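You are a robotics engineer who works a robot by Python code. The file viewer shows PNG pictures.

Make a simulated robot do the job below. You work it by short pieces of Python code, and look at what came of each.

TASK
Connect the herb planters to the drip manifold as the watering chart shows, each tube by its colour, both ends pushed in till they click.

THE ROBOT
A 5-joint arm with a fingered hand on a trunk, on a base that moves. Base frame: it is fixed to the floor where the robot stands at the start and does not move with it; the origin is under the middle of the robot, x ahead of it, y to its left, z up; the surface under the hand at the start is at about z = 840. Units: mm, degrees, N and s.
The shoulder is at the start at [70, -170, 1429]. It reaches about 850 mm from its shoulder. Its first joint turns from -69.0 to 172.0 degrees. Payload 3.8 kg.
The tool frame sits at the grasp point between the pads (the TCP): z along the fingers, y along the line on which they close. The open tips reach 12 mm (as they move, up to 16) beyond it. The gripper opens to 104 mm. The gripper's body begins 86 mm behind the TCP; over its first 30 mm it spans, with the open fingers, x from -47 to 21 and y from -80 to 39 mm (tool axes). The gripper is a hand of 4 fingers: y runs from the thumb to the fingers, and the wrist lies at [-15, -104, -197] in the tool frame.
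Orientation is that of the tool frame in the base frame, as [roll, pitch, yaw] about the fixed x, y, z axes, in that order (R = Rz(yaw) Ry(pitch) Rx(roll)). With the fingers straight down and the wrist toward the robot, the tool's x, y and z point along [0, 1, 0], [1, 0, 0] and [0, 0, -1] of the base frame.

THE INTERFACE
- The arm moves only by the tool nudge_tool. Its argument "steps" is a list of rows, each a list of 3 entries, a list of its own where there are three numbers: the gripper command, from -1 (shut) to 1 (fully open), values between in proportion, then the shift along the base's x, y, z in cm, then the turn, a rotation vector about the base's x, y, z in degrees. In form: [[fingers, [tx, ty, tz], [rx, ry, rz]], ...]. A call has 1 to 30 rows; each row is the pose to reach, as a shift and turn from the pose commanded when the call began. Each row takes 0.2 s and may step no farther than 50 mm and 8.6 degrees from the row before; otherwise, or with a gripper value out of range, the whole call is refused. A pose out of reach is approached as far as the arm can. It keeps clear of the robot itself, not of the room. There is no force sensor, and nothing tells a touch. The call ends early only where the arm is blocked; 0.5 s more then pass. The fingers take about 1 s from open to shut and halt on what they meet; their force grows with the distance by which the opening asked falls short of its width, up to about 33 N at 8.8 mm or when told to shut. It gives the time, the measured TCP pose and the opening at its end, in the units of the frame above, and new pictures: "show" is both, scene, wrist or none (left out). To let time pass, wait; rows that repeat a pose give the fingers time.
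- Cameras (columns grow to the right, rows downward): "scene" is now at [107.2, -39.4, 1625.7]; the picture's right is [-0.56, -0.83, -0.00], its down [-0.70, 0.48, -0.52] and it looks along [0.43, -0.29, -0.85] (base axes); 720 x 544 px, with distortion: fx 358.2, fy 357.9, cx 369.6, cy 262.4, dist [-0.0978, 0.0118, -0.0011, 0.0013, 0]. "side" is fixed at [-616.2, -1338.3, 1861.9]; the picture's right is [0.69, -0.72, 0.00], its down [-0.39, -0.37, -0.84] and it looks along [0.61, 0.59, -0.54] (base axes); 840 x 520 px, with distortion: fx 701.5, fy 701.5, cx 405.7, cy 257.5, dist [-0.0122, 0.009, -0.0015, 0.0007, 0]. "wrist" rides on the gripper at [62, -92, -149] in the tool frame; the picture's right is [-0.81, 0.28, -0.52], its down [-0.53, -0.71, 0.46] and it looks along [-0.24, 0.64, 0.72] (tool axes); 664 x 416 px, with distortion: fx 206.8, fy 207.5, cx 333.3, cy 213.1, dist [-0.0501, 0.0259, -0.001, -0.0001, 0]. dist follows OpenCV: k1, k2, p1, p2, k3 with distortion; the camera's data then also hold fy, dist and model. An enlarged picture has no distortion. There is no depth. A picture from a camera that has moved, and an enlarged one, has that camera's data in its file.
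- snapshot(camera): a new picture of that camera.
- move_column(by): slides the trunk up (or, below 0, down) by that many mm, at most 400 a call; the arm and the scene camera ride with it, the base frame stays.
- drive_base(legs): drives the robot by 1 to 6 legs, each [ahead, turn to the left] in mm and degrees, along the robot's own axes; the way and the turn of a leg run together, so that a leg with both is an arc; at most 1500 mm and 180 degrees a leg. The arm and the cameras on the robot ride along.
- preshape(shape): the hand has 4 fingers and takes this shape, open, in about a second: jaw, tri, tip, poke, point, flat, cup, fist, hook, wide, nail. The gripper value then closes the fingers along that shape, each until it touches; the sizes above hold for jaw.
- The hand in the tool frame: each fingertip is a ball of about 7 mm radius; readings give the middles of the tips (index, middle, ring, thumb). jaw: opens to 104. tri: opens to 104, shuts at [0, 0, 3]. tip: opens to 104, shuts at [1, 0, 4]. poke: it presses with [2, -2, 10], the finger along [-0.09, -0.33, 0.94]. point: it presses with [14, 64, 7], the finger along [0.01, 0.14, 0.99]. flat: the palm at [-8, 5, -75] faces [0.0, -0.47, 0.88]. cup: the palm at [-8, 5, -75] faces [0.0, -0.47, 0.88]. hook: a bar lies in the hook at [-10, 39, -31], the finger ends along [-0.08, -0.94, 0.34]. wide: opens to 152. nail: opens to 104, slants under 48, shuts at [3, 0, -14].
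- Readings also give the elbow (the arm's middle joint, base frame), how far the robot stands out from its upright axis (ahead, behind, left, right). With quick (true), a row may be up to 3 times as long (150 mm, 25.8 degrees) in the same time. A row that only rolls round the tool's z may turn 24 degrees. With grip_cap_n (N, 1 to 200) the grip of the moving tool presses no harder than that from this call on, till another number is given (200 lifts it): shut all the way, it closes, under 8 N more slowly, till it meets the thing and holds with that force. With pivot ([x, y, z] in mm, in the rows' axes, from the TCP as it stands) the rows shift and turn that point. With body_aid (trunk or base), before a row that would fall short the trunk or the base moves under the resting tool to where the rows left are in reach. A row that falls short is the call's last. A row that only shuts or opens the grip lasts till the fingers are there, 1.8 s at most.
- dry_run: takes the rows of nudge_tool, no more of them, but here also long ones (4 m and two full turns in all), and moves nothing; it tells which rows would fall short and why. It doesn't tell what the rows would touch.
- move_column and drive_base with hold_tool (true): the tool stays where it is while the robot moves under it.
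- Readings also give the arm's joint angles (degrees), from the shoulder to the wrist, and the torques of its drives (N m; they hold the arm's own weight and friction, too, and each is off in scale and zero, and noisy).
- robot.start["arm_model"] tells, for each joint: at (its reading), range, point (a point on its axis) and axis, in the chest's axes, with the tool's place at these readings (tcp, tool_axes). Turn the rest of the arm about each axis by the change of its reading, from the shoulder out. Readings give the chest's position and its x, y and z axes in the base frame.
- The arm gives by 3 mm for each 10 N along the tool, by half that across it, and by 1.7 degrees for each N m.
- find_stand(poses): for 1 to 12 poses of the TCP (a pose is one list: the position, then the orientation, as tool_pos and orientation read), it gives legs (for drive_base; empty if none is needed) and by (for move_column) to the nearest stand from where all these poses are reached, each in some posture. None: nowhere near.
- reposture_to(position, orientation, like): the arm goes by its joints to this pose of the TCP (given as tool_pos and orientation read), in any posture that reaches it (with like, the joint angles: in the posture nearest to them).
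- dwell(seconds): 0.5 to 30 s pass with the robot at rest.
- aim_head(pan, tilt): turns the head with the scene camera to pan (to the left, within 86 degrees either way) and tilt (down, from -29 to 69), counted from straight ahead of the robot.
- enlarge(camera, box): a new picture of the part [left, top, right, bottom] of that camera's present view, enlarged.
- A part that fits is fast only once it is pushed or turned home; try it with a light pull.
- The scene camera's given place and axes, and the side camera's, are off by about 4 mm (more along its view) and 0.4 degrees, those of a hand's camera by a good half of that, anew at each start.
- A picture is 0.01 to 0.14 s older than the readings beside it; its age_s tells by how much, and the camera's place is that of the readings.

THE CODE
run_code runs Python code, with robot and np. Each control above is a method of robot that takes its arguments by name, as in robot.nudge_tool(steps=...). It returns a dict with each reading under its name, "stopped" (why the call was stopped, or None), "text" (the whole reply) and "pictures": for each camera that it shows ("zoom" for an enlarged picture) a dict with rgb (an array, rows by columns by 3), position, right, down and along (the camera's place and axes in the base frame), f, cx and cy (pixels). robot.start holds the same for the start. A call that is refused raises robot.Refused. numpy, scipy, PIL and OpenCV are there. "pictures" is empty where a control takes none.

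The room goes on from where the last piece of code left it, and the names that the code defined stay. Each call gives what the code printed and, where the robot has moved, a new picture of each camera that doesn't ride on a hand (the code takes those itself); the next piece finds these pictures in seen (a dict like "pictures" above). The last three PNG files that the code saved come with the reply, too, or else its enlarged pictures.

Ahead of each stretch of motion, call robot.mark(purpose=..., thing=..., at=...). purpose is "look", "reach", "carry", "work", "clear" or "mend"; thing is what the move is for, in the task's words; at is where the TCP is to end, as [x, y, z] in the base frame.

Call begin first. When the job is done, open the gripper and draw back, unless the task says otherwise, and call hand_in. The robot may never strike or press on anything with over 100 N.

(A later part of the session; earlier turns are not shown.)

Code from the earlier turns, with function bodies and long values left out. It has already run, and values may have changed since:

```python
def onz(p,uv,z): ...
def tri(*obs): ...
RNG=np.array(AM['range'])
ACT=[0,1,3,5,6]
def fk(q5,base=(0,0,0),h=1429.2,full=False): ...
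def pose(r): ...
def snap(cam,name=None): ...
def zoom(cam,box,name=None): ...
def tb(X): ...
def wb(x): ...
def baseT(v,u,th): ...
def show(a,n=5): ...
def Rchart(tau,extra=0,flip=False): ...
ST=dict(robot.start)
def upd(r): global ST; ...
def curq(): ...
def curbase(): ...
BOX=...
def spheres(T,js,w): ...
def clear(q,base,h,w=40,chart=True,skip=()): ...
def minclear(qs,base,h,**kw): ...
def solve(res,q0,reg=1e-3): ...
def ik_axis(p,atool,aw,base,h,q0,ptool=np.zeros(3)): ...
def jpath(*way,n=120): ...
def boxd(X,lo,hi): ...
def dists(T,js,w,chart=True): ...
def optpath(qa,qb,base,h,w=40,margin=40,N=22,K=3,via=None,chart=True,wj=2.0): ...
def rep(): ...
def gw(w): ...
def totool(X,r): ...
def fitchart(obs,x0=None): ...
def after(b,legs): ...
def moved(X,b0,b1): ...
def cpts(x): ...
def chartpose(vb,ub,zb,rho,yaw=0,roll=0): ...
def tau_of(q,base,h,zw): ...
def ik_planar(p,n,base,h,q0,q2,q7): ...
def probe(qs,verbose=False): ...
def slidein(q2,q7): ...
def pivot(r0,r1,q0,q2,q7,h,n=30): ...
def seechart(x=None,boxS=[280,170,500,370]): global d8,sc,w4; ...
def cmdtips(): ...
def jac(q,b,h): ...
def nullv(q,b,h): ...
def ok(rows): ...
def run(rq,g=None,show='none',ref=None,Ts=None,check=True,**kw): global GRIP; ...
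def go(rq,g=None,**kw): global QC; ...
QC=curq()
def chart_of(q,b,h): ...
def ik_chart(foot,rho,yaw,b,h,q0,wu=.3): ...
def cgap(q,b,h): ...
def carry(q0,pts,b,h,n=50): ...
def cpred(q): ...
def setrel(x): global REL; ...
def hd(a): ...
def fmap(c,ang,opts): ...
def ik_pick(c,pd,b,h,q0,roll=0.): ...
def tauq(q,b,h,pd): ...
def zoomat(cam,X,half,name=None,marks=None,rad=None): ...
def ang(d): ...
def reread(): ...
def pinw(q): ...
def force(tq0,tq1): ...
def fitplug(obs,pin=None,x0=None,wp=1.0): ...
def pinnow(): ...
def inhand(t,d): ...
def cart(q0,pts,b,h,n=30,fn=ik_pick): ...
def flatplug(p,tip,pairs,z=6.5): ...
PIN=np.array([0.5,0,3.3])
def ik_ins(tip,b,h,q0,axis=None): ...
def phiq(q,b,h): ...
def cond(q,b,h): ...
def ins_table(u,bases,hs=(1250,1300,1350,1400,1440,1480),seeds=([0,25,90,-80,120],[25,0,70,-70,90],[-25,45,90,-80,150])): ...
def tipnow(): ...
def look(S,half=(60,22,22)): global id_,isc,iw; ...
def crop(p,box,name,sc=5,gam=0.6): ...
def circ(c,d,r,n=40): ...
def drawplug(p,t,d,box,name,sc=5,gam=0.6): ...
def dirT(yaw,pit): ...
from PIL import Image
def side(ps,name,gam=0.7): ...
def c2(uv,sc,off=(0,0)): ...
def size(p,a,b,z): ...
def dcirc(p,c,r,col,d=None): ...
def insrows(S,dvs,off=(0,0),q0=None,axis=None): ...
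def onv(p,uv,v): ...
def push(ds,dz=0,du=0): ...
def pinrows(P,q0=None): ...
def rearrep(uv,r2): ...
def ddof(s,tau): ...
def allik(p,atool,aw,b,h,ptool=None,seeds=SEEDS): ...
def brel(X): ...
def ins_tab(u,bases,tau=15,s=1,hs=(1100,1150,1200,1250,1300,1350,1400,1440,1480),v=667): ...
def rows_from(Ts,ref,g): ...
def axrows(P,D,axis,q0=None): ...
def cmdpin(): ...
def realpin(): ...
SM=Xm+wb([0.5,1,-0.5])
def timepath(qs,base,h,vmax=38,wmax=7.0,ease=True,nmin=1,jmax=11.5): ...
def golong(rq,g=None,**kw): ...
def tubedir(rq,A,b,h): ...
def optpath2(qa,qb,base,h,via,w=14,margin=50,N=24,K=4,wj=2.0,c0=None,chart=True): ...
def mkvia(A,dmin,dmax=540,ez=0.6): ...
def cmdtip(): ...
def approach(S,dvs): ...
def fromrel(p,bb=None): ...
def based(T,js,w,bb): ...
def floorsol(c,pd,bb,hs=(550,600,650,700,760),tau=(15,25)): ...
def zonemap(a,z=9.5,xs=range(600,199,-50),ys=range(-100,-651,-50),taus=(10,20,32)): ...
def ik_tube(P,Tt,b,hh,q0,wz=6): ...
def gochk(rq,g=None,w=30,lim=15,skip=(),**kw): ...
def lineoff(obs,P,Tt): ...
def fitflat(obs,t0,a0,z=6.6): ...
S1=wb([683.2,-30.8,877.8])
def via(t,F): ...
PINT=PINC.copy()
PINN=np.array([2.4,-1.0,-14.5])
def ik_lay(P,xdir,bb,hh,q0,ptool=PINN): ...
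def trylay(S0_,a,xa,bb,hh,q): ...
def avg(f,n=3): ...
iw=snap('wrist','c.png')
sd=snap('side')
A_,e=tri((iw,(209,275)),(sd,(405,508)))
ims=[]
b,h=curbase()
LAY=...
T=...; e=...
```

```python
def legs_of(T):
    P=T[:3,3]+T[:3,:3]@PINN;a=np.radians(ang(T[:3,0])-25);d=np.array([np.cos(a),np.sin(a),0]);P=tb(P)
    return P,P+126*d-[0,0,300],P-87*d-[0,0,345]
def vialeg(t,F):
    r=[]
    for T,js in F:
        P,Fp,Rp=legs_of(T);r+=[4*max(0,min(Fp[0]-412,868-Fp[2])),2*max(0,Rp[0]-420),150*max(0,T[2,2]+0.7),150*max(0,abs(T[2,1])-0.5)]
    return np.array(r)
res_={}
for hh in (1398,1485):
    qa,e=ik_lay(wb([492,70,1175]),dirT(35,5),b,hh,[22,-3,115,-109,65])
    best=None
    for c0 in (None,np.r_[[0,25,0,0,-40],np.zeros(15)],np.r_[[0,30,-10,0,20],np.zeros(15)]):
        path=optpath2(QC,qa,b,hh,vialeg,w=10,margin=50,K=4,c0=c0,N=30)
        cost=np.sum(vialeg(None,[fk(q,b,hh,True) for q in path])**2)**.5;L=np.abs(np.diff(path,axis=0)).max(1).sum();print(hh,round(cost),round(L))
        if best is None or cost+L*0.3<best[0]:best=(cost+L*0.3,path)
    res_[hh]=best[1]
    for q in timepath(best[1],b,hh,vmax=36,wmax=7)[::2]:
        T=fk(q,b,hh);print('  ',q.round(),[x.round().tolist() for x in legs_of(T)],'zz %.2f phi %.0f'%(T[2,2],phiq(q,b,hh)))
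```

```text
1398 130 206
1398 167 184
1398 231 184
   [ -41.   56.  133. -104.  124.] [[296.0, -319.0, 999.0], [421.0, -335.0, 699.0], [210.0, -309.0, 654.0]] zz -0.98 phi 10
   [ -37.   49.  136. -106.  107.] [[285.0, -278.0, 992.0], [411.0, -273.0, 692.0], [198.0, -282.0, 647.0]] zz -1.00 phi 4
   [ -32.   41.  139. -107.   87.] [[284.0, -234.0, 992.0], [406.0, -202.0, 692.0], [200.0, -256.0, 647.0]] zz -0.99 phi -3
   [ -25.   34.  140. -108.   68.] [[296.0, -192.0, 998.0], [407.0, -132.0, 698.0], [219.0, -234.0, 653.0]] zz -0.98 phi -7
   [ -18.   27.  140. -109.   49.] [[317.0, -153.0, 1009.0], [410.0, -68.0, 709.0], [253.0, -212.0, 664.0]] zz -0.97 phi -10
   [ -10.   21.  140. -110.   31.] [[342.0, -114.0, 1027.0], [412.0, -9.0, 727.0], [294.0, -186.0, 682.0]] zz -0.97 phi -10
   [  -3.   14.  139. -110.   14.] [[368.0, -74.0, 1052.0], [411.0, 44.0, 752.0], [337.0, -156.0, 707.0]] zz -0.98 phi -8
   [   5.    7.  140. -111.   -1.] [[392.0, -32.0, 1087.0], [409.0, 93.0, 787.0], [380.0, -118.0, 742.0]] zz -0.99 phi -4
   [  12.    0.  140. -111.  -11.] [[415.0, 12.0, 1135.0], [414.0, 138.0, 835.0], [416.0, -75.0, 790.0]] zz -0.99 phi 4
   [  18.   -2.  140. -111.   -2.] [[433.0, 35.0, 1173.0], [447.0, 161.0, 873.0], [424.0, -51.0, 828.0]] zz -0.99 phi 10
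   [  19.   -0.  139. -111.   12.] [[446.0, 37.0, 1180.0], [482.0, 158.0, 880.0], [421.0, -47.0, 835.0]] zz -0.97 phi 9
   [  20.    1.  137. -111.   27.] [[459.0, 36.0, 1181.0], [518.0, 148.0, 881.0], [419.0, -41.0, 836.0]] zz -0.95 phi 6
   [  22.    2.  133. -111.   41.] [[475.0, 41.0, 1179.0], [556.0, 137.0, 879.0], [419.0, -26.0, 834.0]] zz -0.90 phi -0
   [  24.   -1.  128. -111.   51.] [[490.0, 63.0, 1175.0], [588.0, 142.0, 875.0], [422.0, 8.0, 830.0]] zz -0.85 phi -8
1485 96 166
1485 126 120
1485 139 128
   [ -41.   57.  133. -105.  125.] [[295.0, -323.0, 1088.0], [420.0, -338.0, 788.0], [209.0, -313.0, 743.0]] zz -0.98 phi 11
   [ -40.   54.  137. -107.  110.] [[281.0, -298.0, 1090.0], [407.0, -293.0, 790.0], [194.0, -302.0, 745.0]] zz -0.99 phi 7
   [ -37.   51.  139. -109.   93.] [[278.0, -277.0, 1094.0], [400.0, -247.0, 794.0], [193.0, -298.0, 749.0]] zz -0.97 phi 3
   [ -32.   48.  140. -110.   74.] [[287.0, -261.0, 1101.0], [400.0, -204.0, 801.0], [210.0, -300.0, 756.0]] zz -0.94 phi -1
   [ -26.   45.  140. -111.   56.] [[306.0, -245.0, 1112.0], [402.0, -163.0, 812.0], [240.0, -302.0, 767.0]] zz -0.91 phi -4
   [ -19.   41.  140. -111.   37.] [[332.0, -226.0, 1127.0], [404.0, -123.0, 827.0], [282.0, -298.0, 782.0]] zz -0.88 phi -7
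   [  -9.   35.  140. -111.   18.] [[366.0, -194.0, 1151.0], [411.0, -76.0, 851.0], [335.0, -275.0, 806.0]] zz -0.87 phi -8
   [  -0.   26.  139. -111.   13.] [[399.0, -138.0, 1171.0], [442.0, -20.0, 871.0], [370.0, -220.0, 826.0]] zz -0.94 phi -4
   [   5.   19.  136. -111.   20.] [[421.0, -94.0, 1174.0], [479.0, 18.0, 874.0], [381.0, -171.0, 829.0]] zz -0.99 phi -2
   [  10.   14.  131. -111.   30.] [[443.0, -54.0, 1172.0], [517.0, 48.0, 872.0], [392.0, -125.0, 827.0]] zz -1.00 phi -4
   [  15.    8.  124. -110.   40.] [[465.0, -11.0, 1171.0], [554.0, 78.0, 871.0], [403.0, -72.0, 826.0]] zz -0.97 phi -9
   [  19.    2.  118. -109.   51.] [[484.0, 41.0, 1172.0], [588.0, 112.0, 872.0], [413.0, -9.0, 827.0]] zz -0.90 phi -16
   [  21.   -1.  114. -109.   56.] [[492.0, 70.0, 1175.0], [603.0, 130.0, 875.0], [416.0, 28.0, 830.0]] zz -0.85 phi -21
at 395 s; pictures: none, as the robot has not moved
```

```python
import inspect
rep()
snap('wrist','a.png');snap('side','b.png');snap('scene','c.png')
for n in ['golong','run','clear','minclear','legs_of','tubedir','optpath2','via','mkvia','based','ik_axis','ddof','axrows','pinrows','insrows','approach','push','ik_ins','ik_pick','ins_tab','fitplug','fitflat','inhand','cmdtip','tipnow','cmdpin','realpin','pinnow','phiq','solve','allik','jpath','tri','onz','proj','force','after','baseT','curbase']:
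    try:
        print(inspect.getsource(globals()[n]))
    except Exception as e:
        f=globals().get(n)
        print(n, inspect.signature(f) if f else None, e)
```

```text
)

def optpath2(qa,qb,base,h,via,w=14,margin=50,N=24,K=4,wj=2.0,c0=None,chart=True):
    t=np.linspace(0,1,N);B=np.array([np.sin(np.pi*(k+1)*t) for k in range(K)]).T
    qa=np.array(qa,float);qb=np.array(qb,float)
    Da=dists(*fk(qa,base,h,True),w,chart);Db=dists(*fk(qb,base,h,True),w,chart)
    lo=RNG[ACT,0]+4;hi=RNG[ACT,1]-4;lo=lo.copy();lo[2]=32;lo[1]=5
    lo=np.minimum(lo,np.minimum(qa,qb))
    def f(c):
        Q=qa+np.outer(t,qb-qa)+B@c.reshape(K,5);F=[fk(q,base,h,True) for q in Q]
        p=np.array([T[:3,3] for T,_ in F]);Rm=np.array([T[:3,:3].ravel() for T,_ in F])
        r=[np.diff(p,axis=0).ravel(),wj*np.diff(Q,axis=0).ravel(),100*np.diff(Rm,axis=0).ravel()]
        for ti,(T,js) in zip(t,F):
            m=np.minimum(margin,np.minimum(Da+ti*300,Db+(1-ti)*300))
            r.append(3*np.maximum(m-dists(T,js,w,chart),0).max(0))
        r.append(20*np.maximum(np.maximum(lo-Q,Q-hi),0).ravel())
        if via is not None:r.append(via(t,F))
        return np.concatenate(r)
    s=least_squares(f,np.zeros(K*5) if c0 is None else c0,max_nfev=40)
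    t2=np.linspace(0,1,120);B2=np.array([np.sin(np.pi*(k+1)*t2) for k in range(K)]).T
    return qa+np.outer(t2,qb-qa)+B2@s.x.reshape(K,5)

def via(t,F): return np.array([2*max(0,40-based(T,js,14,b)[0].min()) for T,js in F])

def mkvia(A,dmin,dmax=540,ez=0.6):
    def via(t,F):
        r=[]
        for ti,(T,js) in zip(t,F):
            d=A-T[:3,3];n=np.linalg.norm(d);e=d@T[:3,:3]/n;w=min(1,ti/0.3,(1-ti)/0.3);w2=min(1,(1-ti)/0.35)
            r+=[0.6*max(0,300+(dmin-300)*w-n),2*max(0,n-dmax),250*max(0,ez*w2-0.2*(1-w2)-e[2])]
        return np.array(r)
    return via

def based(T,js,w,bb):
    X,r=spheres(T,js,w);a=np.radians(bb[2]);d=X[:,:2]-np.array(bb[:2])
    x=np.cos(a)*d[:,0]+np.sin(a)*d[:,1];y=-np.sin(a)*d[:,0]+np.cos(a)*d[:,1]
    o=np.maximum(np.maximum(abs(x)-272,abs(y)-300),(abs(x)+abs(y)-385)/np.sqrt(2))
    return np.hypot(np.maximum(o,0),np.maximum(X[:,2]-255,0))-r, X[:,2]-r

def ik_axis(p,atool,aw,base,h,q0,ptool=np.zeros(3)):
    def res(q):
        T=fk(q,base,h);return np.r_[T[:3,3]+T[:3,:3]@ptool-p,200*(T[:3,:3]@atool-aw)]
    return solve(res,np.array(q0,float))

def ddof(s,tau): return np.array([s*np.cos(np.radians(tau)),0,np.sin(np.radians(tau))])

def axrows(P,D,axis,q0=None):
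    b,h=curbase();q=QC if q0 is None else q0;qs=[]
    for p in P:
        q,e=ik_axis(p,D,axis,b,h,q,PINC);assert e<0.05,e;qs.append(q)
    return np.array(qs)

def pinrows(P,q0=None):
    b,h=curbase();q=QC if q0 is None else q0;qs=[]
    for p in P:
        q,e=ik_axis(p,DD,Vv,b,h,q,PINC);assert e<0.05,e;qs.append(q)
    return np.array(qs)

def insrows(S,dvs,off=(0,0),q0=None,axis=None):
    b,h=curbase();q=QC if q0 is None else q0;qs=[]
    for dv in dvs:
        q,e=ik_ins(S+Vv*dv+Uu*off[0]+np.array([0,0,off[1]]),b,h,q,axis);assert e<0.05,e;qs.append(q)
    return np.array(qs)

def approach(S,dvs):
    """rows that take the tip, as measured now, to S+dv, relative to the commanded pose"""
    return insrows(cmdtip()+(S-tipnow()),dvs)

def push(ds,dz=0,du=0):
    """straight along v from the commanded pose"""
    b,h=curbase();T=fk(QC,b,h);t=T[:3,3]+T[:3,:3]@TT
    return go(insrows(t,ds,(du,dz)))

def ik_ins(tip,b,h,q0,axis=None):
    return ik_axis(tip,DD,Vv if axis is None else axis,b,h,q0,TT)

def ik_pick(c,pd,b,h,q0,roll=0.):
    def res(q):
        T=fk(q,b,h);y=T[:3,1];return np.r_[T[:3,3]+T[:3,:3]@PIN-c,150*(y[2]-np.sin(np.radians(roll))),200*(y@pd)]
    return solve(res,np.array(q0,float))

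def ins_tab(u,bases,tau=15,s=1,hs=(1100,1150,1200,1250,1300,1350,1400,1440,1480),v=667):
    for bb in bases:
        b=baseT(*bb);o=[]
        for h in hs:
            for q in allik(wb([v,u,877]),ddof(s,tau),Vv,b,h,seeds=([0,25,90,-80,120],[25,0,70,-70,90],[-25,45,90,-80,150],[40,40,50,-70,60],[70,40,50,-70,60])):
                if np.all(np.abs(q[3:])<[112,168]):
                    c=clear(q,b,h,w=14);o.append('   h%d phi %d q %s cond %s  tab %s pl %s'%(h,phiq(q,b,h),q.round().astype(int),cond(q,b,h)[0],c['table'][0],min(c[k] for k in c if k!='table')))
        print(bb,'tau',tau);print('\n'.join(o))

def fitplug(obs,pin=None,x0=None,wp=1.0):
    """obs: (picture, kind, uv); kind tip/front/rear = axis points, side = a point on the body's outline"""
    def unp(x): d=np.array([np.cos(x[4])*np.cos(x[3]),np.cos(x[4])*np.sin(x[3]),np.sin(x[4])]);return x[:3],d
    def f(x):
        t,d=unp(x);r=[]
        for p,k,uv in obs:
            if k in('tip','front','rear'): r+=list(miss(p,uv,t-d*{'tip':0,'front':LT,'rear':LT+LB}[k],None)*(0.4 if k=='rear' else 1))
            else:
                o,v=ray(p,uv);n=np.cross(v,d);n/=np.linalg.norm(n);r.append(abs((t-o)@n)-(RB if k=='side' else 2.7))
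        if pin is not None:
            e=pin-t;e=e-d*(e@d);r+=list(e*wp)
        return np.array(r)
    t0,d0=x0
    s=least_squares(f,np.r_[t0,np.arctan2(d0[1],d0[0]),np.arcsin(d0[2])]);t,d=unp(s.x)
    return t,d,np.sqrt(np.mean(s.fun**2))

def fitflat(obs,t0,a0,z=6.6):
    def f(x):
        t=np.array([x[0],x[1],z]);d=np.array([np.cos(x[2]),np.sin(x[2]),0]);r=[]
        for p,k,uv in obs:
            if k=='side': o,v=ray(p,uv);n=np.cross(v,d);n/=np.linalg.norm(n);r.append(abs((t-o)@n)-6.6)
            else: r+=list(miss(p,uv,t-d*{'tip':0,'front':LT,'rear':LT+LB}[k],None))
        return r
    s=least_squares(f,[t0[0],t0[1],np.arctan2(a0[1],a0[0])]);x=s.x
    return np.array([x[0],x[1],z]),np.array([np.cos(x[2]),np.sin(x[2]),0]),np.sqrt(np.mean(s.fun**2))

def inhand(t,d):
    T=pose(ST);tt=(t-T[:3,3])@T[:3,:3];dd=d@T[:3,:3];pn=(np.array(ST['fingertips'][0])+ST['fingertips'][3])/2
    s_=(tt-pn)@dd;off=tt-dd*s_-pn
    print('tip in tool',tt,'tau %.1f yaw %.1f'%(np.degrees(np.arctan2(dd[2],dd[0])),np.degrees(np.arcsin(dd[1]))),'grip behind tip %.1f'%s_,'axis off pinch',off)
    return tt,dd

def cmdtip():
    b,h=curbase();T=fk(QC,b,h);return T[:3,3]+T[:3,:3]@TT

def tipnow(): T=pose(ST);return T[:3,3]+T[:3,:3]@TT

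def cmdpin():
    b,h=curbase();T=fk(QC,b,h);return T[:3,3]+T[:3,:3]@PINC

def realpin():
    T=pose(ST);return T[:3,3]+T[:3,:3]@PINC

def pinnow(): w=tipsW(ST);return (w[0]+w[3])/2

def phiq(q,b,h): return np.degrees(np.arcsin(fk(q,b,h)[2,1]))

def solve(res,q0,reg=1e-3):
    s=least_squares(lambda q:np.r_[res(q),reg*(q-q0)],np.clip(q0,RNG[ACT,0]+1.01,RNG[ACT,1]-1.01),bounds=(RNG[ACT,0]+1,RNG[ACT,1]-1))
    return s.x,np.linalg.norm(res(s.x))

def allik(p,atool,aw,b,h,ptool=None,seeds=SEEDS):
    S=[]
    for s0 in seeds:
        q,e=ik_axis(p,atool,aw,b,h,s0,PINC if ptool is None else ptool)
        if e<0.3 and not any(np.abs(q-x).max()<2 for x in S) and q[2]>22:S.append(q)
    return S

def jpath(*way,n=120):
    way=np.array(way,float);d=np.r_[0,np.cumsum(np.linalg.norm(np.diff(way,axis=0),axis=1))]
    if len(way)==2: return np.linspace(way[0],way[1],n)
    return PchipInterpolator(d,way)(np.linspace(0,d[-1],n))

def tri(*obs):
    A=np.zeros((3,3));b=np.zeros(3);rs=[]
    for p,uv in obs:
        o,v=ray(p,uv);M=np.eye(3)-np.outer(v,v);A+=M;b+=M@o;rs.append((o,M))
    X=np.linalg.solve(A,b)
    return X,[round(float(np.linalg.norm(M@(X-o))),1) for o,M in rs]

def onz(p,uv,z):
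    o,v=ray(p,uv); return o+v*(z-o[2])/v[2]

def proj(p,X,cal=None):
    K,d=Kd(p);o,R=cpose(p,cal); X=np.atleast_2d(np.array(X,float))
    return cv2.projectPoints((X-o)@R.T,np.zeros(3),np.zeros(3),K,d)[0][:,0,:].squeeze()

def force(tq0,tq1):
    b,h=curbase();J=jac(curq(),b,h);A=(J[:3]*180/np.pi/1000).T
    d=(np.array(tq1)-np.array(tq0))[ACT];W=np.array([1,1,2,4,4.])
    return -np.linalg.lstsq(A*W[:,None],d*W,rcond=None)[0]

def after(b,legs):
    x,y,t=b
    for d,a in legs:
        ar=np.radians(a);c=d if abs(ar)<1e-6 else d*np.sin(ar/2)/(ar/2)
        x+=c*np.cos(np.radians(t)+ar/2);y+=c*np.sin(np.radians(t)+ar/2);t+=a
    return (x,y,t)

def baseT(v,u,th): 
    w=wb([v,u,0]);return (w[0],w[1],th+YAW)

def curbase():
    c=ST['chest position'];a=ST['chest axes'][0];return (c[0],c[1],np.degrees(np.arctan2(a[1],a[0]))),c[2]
at 399 s; pictures: a.png, b.png, c.png
```

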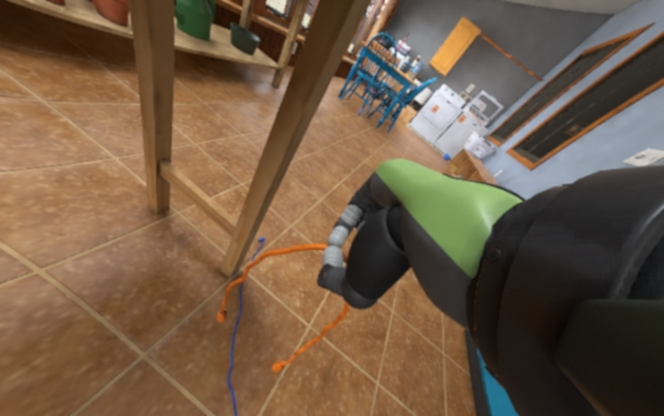

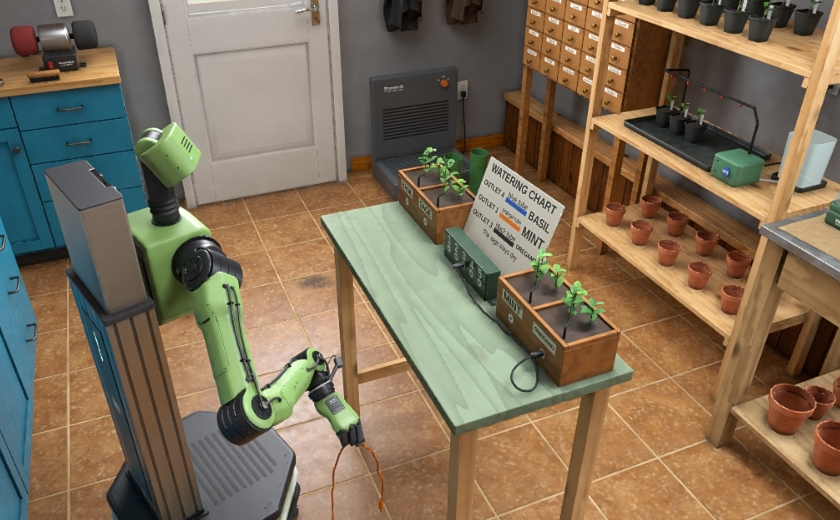

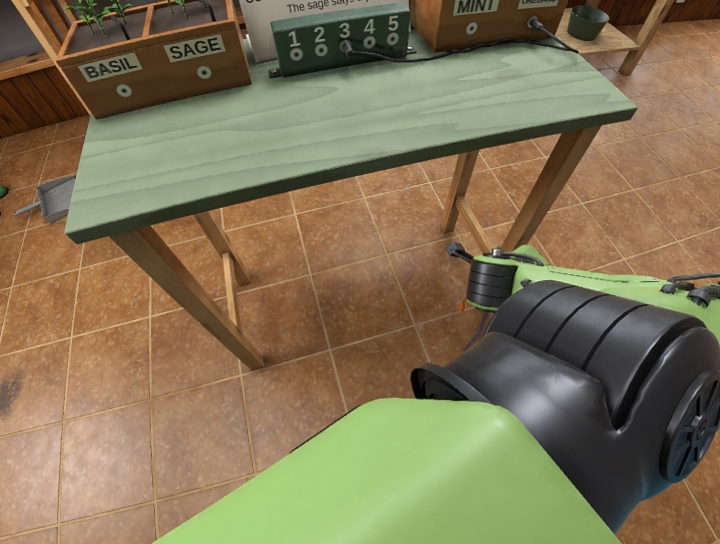

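```python
print(BOX)
b,h=curbase()
for hh in (1398,1485):
    qs=res_[hh]
    print(hh,minclear(qs,b,hh,w=14))
    for q in qs[::10].tolist()+[qs[-1].tolist()]:
        T=fk(q,b,hh);P,Fp,Rp=legs_of(T)
        print(np.round(q),'P',P.round(),'F',Fp.round(),'R',Rp.round(),'z',T[2,2].round(2),'y',T[2,1].round(2))
```

```text
{'table': ([435, -590, 810], [863, 346, 840]), 'plR': ([682, -575, 840], [822, -294, 955]), 'plL': ([682, 53, 840], [822, 331, 955]), 'man': ([682, -240, 840], [724, -2, 925]), 'plantsR': ([705, -560, 955], [815, -310, 1040]), 'plantsL': ([705, 70, 955], [815, 315, 1040]), 'legR': ([449, -543, 0], [493, -499, 810]), 'legL': ([449, 255, 0], [493, 299, 810]), 'barR': ([480, -535, 130], [820, -507, 230]), 'barL': ([480, 263, 130], [820, 291, 230])}
1398 {'table': (177, 7), 'plR': (338, 11), 'plL': (261, 7), 'man': (292, 11), 'plantsR': (351, 11), 'plantsL': (223, 7), 'legR': (266, 7), 'legL': (378, 7), 'barR': (786, 7), 'barL': (867, 7), 'chart': (332, 6)}
[ -42.   58.  132. -104.  129.] P [ 300. -330. 1001.] F [ 424. -350.  701.] R [ 214. -317.  656.] z -0.98 y 0.2
[ -36.   48.  137. -106.  105.] P [ 285. -274.  992.] F [ 411. -266.  692.] R [ 198. -279.  647.] z -1.0 y 0.05
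[ -30.   39.  139. -107.   82.] P [ 286. -221.  993.] F [ 406. -180.  693.] R [ 204. -249.  648.] z -0.99 y -0.08
[ -21.   31.  140. -109.   58.] P [ 306. -172. 1003.] F [409. -98. 703.] R [ 235. -222.  658.] z -0.98 y -0.16
[ -11.   22.  140. -110.   34.] P [ 338. -120. 1024.] F [412. -18. 724.] R [ 287. -190.  679.] z -0.97 y -0.18
[  -1.   12.  139. -110.   11.] P [ 374.  -64. 1059.] F [411.  57. 759.] R [ 348. -147.  714.] z -0.98 y -0.13
[   8.    4.  140. -111.   -6.] P [ 402.  -13. 1105.] F [409. 113. 805.] R [ 397. -100.  760.] z -0.99 y -0.01
[  14.   -1.  141. -111.  -11.] P [ 420.   21. 1147.] F [419. 147. 847.] R [421. -66. 802.] z -0.99 y 0.1
[  18.   -2.  140. -111.   -2.] P [ 433.   35. 1172.] F [446. 161. 872.] R [424. -51. 827.] z -0.99 y 0.17
[  19.    0.  138. -111.   16.] P [ 449.   37. 1181.] F [490. 156. 881.] R [421. -46. 836.] z -0.97 y 0.15
[  21.    2.  135. -111.   34.] P [ 467.   37. 1180.] F [537. 142. 880.] R [418. -35. 835.] z -0.93 y 0.06
[  23.    1.  131. -111.   46.] P [ 483.   49. 1177.] F [573. 136. 877.] R [420. -12. 832.] z -0.88 y -0.06
[  25.   -1.  126. -111.   53.] P [ 492.   70. 1175.] F [593. 146. 875.] R [423.  17. 830.] z -0.83 y -0.16
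1485 {'table': (260, 10), 'plR': (355, 6), 'plL': (261, 7), 'man': (290, 7), 'plantsR': (333, 11), 'plantsL': (221, 6), 'legR': (329, 7), 'legL': (383, 7), 'barR': (870, 7), 'barL': (937, 7), 'chart': (328, 6)}
[ -42.   58.  132. -104.  129.] P [ 300. -330. 1088.] F [ 424. -350.  788.] R [ 214. -317.  743.] z -0.98 y 0.2
[ -40.   54.  137. -107.  112.] P [ 282. -301. 1089.] F [ 408. -298.  789.] R [ 195. -303.  744.] z -0.99 y 0.13
[ -36.   50.  139. -109.   91.] P [ 278. -276. 1095.] F [ 400. -243.  795.] R [ 194. -298.  750.] z -0.97 y 0.05
[ -29.   46.  140. -110.   67.] P [ 294. -254. 1105.] F [ 400. -187.  805.] R [ 221. -301.  760.] z -0.93 y -0.04
[ -21.   42.  140. -111.   42.] P [ 324. -232. 1122.] F [ 403. -134.  822.] R [ 269. -300.  777.] z -0.89 y -0.11
[ -12.   37.  140. -111.   23.] P [ 355. -206. 1143.] F [407. -91. 843.] R [ 320. -285.  798.] z -0.87 y -0.15
[  -6.   32.  140. -111.   13.] P [ 381. -173. 1162.] F [419. -53. 862.] R [ 354. -256.  817.] z -0.89 y -0.12
[  -0.   26.  139. -111.   13.] P [ 400. -136. 1172.] F [443. -18. 872.] R [ 370. -218.  827.] z -0.94 y -0.07
[   5.   20.  136. -111.   20.] P [ 420.  -97. 1174.] F [477.  16. 874.] R [ 381. -174.  829.] z -0.99 y -0.04
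[  10.   14.  131. -111.   30.] P [ 443.  -54. 1172.] F [517.  48. 872.] R [ 392. -125.  827.] z -1.0 y -0.08
[  15.    8.  124. -110.   40.] P [ 465.  -11. 1171.] F [554.  78. 871.] R [403. -72. 826.] z -0.97 y -0.16
[  18.    3.  119. -110.   49.] P [ 481.   32. 1172.] F [583. 106. 872.] R [411. -19. 827.] z -0.91 y -0.26
[  21.   -1.  114. -109.   56.] P [ 492.   70. 1175.] F [603. 130. 875.] R [416.  28. 830.] z -0.85 y -0.35
at 399 s; pictures: none, as the robot has not moved
```

```python
robot.mark(purpose='mend',thing='orange tube: carry it from the floor up onto the table',at=wb([492,70,1175]).round().tolist())
upd(robot.move_column(by=400));rep()
snap('wrist','a.png');snap('side','b.png')
b,h=curbase();print(RNG[ACT])
rq=timepath(res_[1398],b,h,vmax=24,wmax=6.0);print(len(rq))
print(robot.dry_run(steps=rows_from([fk(q,b,h) for q in rq[:30]],fk(QC,b,h),np.full(min(30,len(rq)),-1.)))['text'])
```

```text
t 404.1 tcp(tab) [ 297.9 -335.7  988.4] w 0.0 q [ -42.3   58.5  132.2 -103.8  128.8] base(tab) [-54.3  34.9] th 17.07 h 1399.7 | fk err [0.8 0.5 0.1] [-0.1 -0.   0. ]
[[ -66.  170.]
 [ -23.  147.]
 [   2.  144.]
 [-115.  115.]
 [-172.  172.]]
34
every row is in reach
fingertips at the last pose, as now bent (base frame): [[452.0, -153.0, 1181.0], [427.0, -172.0, 1218.0], [416.0, -186.0, 1218.0], [439.0, -145.0, 1181.0]]
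at 405 s; pictures: scene, side, a.png, b.png
```

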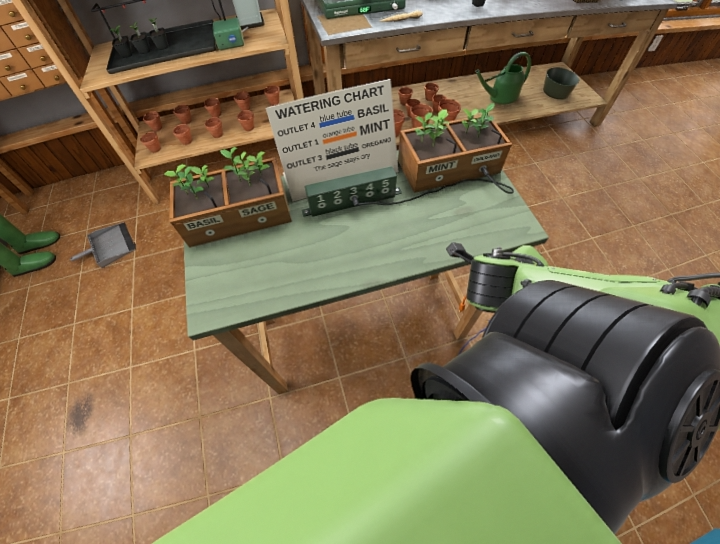

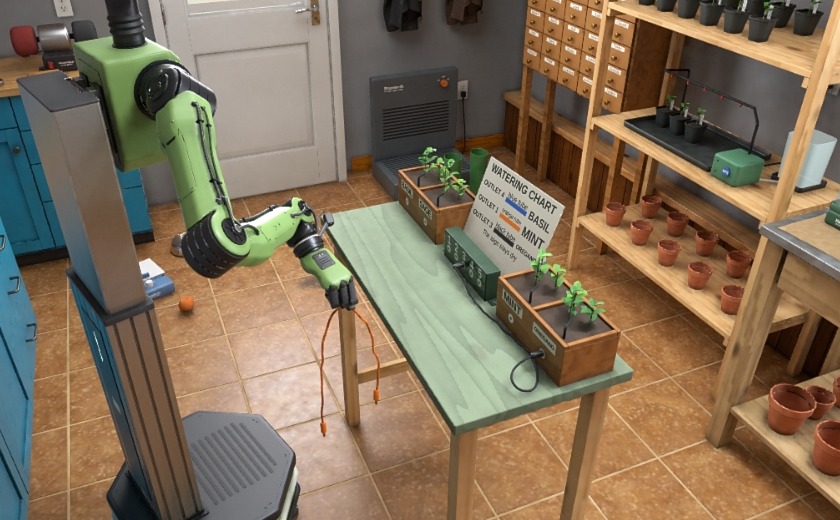

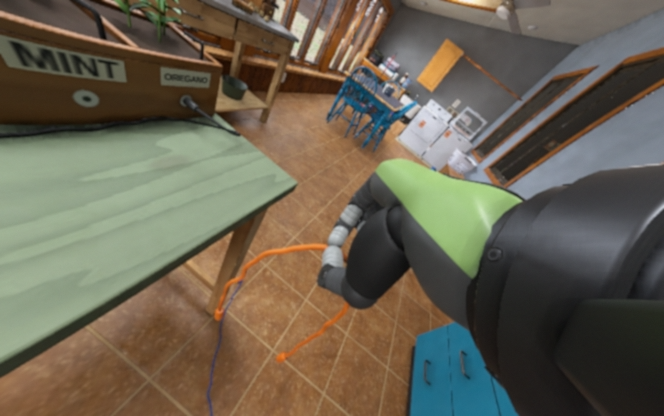

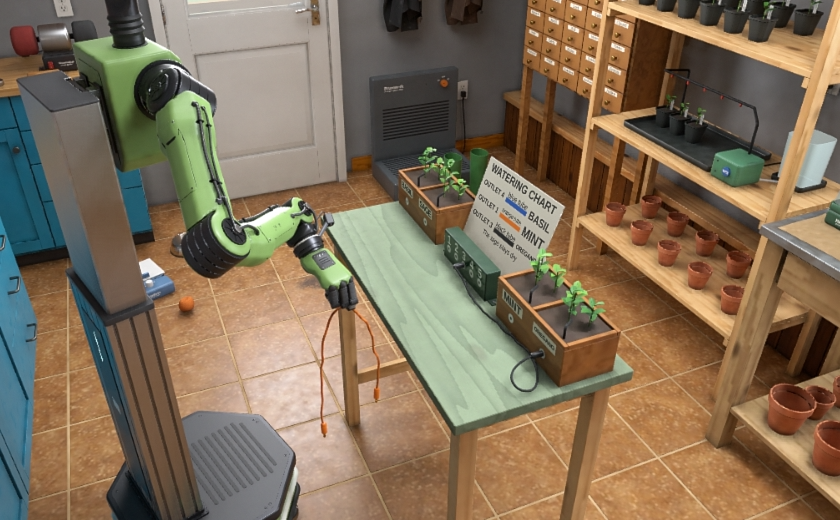

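```python
gochk(rq,w=14)
iw=snap('wrist','a.png');id_=snap('side','b.png');isc=snap('scene','c.png')
```

```text
t 409.9 tcp(tab) [ 383.7  -48.5 1063.4] w 0.0 q [   2.1    9.2  139.9 -110.9    2.9] base(tab) [-54.2  35.3] th 17.07 h 1399.6 | fk err [ 0.3 -0.1 -1.3] [-0.  -0.1  0.1]
  q-QC [-0.1 -0.2  0.3 -0.2 -1. ] lag(tab) [-1.9  0.   0.5]
t 413.9 tcp(tab) [ 490.9   75.7 1163.1] w 0.0 q [  24.2   -1.4  126.8 -110.7   51.9] base(tab) [-54.2  35. ] th 17.07 h 1399.6 | fk err [ 0.9 -1.2 -0.8] [ 0.1  0.  -0. ]
  q-QC [-0.4  0.1  0.5  0.1 -0.8] lag(tab) [-1.9 -1.5 -0.5]
at 415 s; pictures: scene, side, a.png, b.png, c.png
```

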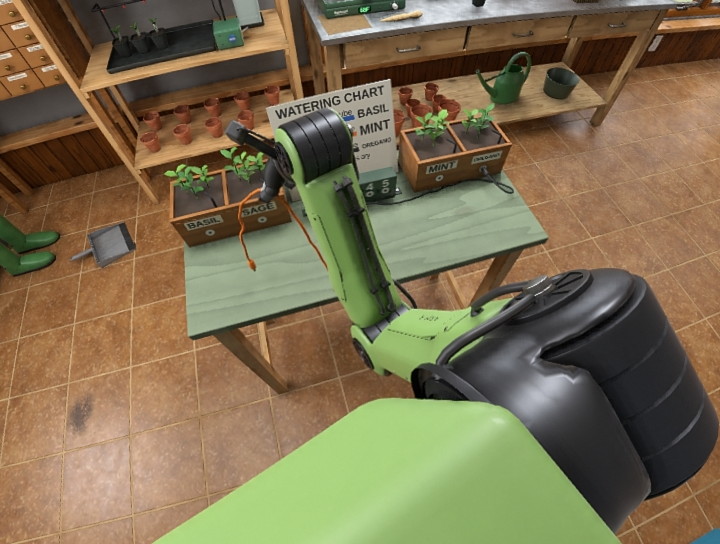

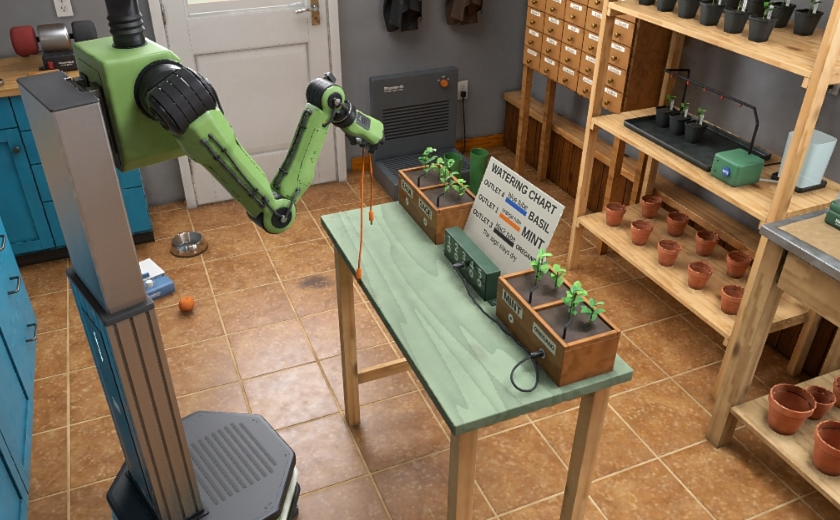

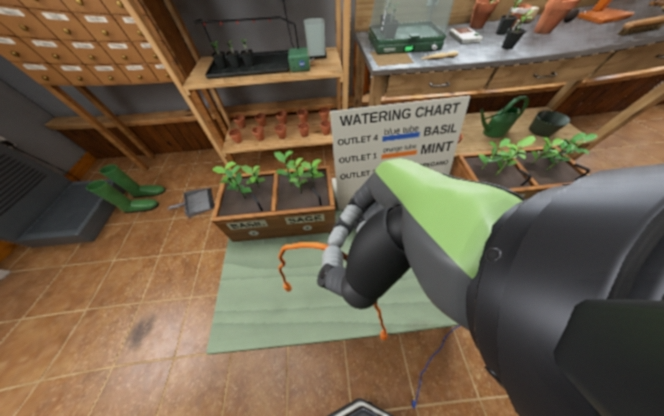

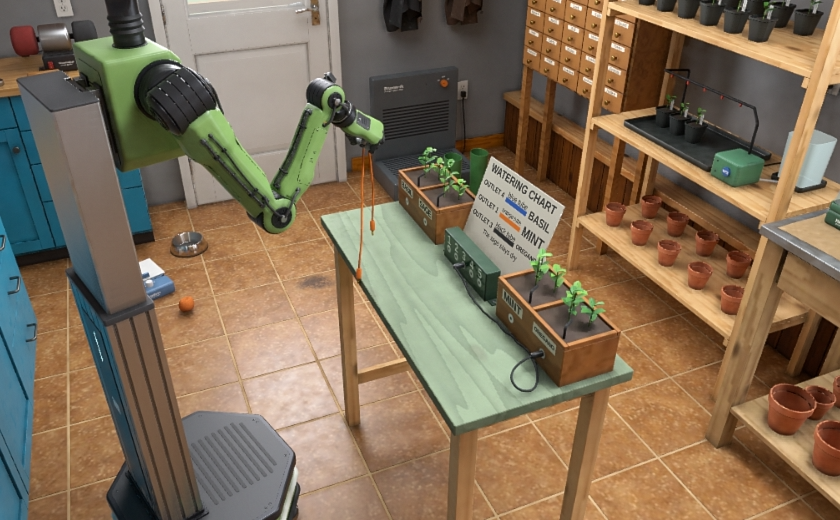

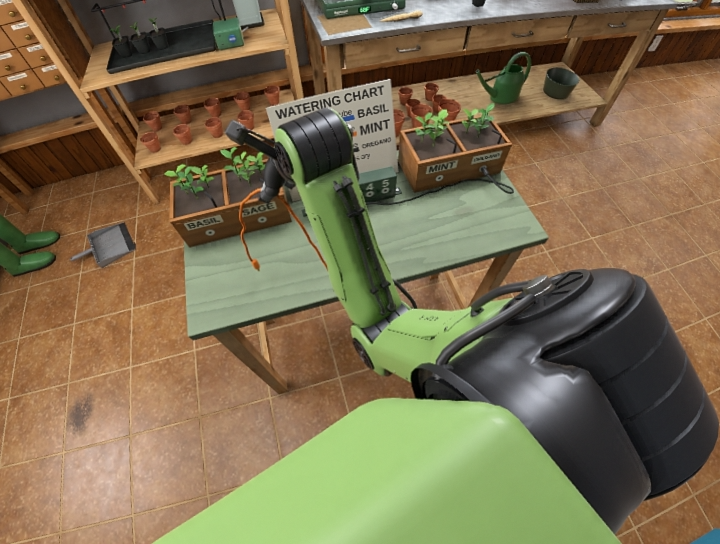

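```python
print('F',[ (tb(x[0]).round(),x[1]) for x in [tri((iw,(289,291)),(id_,(373,233)),(isc,(258,271)))]])
print('R',[ (tb(x[0]).round(),x[1]) for x in [tri((iw,(384,340)),(id_,(359,280)))]])
print('P',tb(realpin()))
iw=zoom('wrist',[230,200,430,360],'a.png');id_=zoom('side',[300,130,460,300],'b.png')
```

```text
F [(array([541., 169., 856.]), [9.9, 4.4, 10.0])]
R [(array([428., -16., 833.]), [4.0, 4.0])]
P [ 489.9   70.1 1176.7]
at 419 s; pictures: a.png, b.png
```

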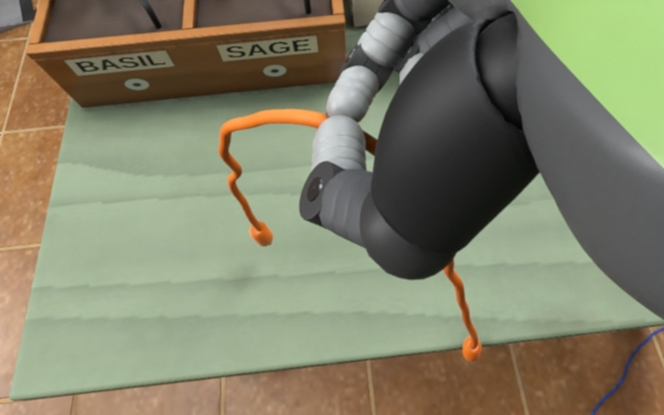

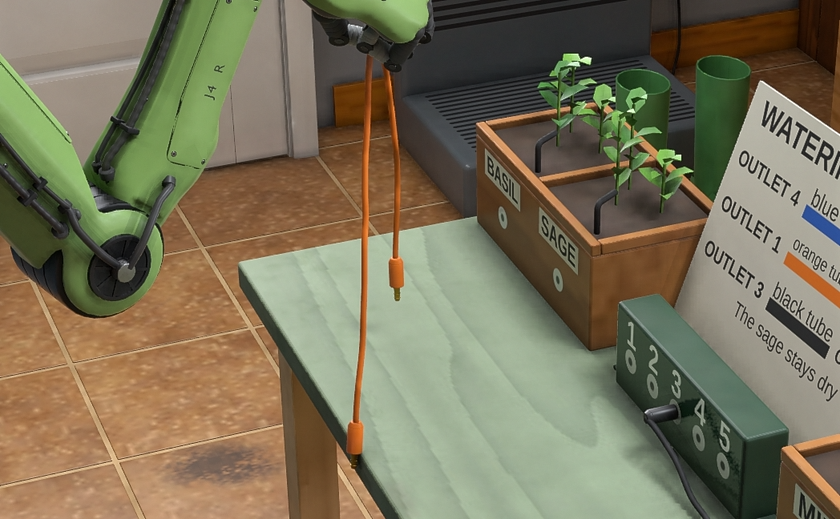

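```python
for n,a,c in (('F',(262,240),(397,285)),('R',(472,352),(355,452))):
    X,e=tri((iw,a),(id_,c));print(n,tb(X).round(),e)
b,h=curbase()
def laypath(way,q0,b,h):
    qs=[];q=q0
    for v,u,z,a in way:
        q,e=ik_lay(wb([v,u,z]),dirT(a,5),b,h,q);qs.append(q)
        T=fk(q,b,h);c=clear(q,b,h,w=14)
        print(q.round(),tb(T[:3,3]+T[:3,:3]@PINN).round(),'xdir %.0f'%ang(T[:3,0]),'x_z %.2f'%T[2,0],'z %.2f y %.2f'%(T[2,2],T[2,1]),c['table'],min(c[k] for k in c if k!='table'))
    return np.array(qs)
T=fk(QC,b,h);print('xdir',ang(T[:3,0]),T[2,:3])
W=laypath([(488,70,1150,60),(487,0,1120,58),(488,-90,1080,55),(490,-175,1030,52),(490,-235,970,50),(490,-275,910,48),(490,-298,866,46)],QC,b,h)
```

```text
F [524. 140. 900.] [4.9, 4.9]
R [431. -15. 839.] [0.9, 0.9]
xdir 61.97319338033763 [ 0.5 -0.2 -0.8]
[  23.   -2.  123. -109.   35.] [ 488.   70. 1150.] xdir 79 x_z 0.37 z -0.92 y -0.09 (279, 12) (213, 6)
[  18.    8.  125. -109.   40.] [ 487.   -0. 1120.] xdir 71 x_z 0.27 z -0.96 y -0.08 (255, 7) (215, 6)
[  12.   20.  123. -108.   50.] [ 488.  -90. 1080.] xdir 60 x_z 0.13 z -0.99 y -0.08 (215, 7) (220, 7)
[  3.  30. 117. -97.  61.] [ 490. -175. 1030.] xdir 52 x_z 0.05 z -1.00 y 0.01 (165, 10) (192, 7)
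[ -4.  36. 107. -83.  68.] [ 490. -235.  970.] xdir 48 x_z 0.04 z -1.00 y 0.05 (105, 10) (162, 6)
[ -6.  36.  95. -70.  71.] [ 490. -275.  910.] xdir 47 x_z 0.04 z -1.00 y 0.04 (45, 10) (153, 6)
[ -5.  35.  84. -61.  71.] [ 490. -298.  866.] xdir 45 x_z 0.05 z -1.00 y 0.02 (1, 10) (153, 6)
at 419 s; pictures: none, as the robot has not moved
```

```python
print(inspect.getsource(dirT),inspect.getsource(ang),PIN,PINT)
for bb in [(-54,35,17),(30,68,25),(23,67,20)]:
  bq=baseT(*bb)
  for hh in (1300,1400,1480):
    for (v,u,a) in [(520,0,85),(560,-20,70),(540,-10,100)]:
        c=wb([v,u,847]);pd=dirT(a,0)
        q,e=ik_pick(c,pd,bq,hh,[20,20,90,-70,30]);T=fk(q,bq,hh)
        print(bb,hh,(v,u,a),q.round(),'e %.1f'%e,'tau %.0f'%np.degrees(np.arctan2(pd@T[:3,2],pd@T[:3,0])))
```

```text
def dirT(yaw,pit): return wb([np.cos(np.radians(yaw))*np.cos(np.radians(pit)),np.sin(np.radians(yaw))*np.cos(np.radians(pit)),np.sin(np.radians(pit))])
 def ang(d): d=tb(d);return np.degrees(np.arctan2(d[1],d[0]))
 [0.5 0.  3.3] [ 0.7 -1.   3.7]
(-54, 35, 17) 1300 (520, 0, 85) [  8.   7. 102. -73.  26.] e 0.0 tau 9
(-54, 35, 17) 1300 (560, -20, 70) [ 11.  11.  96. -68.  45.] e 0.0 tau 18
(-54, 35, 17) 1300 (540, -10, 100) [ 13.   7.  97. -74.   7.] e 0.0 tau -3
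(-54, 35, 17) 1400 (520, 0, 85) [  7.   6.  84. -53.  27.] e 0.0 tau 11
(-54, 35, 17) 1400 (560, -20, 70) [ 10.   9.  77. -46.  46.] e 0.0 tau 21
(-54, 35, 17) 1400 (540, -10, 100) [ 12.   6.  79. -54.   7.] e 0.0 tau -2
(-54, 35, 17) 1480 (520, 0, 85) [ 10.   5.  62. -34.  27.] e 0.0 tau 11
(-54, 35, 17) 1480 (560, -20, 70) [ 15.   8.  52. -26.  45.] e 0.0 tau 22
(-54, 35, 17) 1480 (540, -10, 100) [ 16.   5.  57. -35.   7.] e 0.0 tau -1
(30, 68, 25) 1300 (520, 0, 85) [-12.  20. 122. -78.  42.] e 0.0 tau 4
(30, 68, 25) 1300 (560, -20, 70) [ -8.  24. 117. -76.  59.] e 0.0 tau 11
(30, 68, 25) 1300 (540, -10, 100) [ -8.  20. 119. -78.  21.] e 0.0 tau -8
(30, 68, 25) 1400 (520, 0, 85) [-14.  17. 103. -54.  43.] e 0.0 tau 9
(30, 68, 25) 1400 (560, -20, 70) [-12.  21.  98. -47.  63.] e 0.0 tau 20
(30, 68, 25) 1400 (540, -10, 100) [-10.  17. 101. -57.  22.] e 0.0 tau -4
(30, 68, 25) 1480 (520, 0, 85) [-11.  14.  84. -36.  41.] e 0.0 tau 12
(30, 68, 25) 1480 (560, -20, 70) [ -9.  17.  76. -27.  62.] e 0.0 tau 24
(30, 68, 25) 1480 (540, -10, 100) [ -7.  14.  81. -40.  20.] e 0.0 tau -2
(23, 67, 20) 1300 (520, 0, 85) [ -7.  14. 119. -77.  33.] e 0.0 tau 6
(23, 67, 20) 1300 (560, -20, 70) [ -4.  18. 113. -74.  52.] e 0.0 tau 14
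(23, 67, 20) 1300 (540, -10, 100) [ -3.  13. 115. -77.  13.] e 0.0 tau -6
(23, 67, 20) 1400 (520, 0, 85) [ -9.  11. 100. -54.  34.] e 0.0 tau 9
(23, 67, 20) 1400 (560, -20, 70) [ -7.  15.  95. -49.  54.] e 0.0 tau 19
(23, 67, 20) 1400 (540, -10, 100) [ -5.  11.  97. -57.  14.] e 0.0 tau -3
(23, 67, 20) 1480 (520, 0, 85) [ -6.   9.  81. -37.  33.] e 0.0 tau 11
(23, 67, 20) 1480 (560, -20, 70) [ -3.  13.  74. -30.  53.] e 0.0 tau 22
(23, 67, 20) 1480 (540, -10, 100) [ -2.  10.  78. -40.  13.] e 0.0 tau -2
at 419 s; pictures: none, as the robot has not moved
```

```python
W=laypath([(484,35,1140,58),(482,-20,1112,55),(482,-95,1075,52),(484,-175,1025,50),(487,-238,965,48),(490,-278,905,46)],QC,b,h)
rq=timepath(jpath(QC,*W),b,h,vmax=22,wmax=6);print(len(rq))
robot.mark(purpose='mend',thing='orange tube: lay it on the table',at=wb([490,-298,866]).round().tolist())
gochk(rq,w=14)
iw=snap('wrist','a.png');id_=zoom('side',[330,230,560,450],'b.png');isc=snap('scene')
```

```text
[  20.    3.  126. -109.   38.] [ 484.   35. 1140.] xdir 75 x_z 0.34 z -0.94 y -0.07 (276, 7) (217, 6)
[  16.   11.  127. -109.   44.] [ 482.  -20. 1112.] xdir 67 x_z 0.26 z -0.96 y -0.08 (247, 7) (226, 6)
[  11.   20.  123. -108.   53.] [ 482.  -95. 1075.] xdir 57 x_z 0.13 z -0.99 y -0.08 (210, 7) (222, 7)
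[  2.  30. 117. -98.  63.] [ 484. -175. 1025.] xdir 50 x_z 0.06 z -1.00 y -0.00 (160, 10) (196, 7)
[ -4.  35. 106. -83.  70.] [ 487. -238.  965.] xdir 47 x_z 0.04 z -1.00 y 0.04 (100, 10) (164, 6)
[ -6.  36.  93. -70.  72.] [ 490. -278.  905.] xdir 45 x_z 0.05 z -1.00 y 0.03 (40, 10) (154, 6)
24
t 424.1 tcp(tab) [ 487.3 -281.6  890.2] w 0.0 q [ -6.2  35.9  93.6 -69.3  72. ] base(tab) [-54.2  34.8] th 17.07 h 1399.6 | fk err [ 0.6  0.1 -0.2] [-0.1  0.   0.1]
  q-QC [-0.5  0.2  0.3  0.3 -0.3] lag(tab) [-2.1 -0.9 -0.4]
at 425 s; pictures: scene, side, a.png, b.png
```

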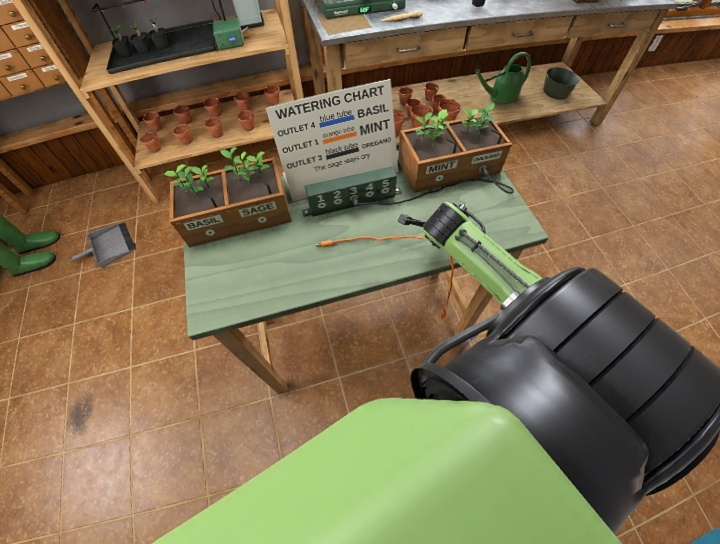

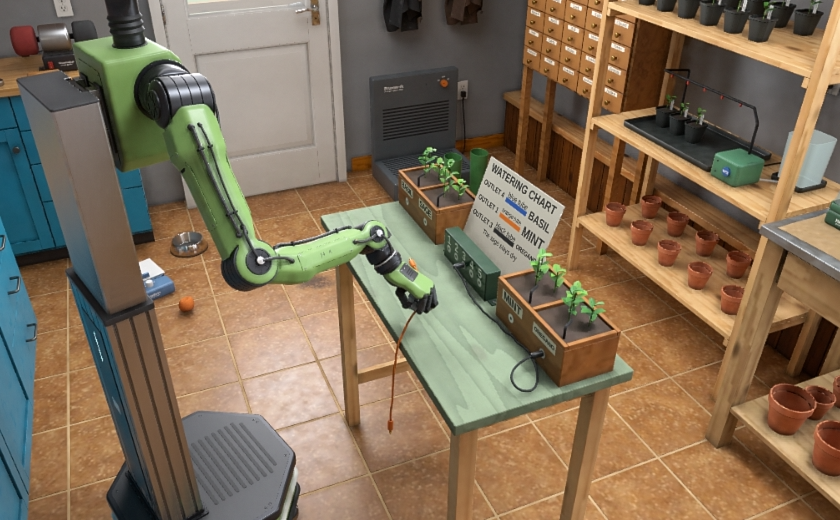

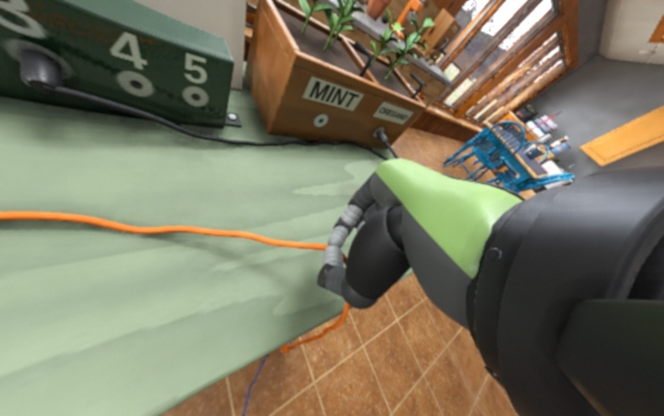

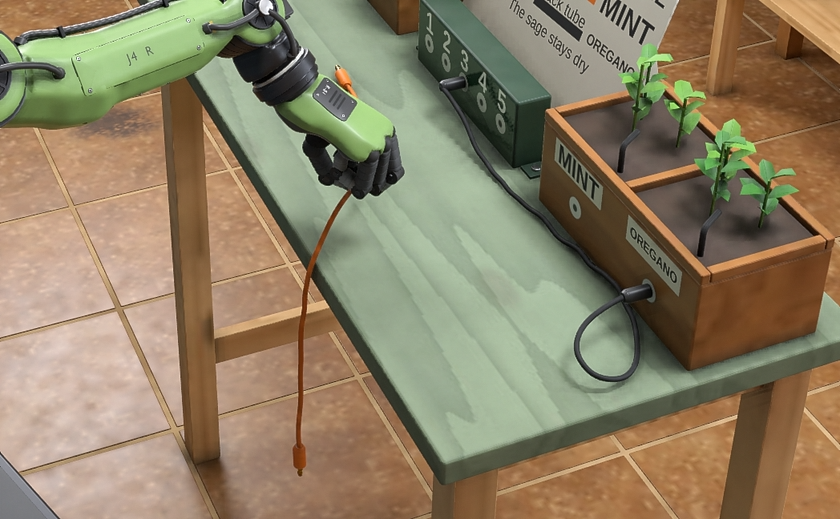

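```python
isc=zoom('scene',[300,215,380,270],'a.png')
print('F tip',tb(onz(snap('scene'),(317,245),846.6)),'rear',tb(onz(snap('scene'),(332,242),846.6)))
print('R',[(tb(x).round(),e) for x,e in [tri((id_,(300,476)),(snap('scene'),(443,319)))]])
print(tb(S1),tb(SM))
ins_tab(-31,[(-54,35,17),(30,68,25),(30,60,17),(60,75,25)],tau=10,hs=(1300,1350,1400,1440))
```

```text
F tip [585.7   6.  846.6] rear [583.3 -32.8 846.6]
R [(array([ 402., -313.,  568.]), [6.9, 6.9])]
[683.2 -30.8 877.8] [ 682.4 -365.1  877.8]
(-54, 35, 17) tau 10
   h1300 phi -32 q [ 48  10  44 -85 106] cond 0.58  tab 8 pl (4, 7)
   h1350 phi -32 q [ 52   9  26 -71 106] cond 1.2  tab 7 pl (4, 7)
(30, 68, 25) tau 10
   h1300 phi -20 q [  24   20   83 -105  112] cond 0.26  tab 9 pl (4, 7)
   h1350 phi -21 q [ 23  19  75 -96 113] cond 0.28  tab 9 pl (4, 7)
   h1400 phi -23 q [ 23  17  65 -86 114] cond 0.3  tab 8 pl (4, 7)
   h1440 phi -24 q [ 24  16  55 -77 114] cond 0.36  tab 8 pl (4, 7)
(30, 60, 17) tau 10
   h1300 phi -28 q [  29   11   78 -102  107] cond 0.29  tab 8 pl (4, 7)
   h1350 phi -29 q [ 28  11  70 -92 108] cond 0.31  tab 8 pl (4, 7)
   h1400 phi -30 q [ 28  10  59 -82 108] cond 0.35  tab 8 pl (4, 7)
   h1440 phi -30 q [ 30  10  48 -72 108] cond 0.44  tab 8 pl (4, 7)
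(60, 75, 25) tau 10
   h1300 phi -19 q [  19   21   91 -109  113] cond 0.23  tab 9 pl (4, 7)
   h1350 phi -20 q [ 17  19  84 -99 114] cond 0.24  tab 9 pl (4, 7)
   h1400 phi -22 q [ 17  18  75 -90 115] cond 0.26  tab 8 pl (4, 7)
   h1440 phi -23 q [ 17  17  65 -81 115] cond 0.29  tab 8 pl (4, 7)
at 429 s; pictures: a.png
```

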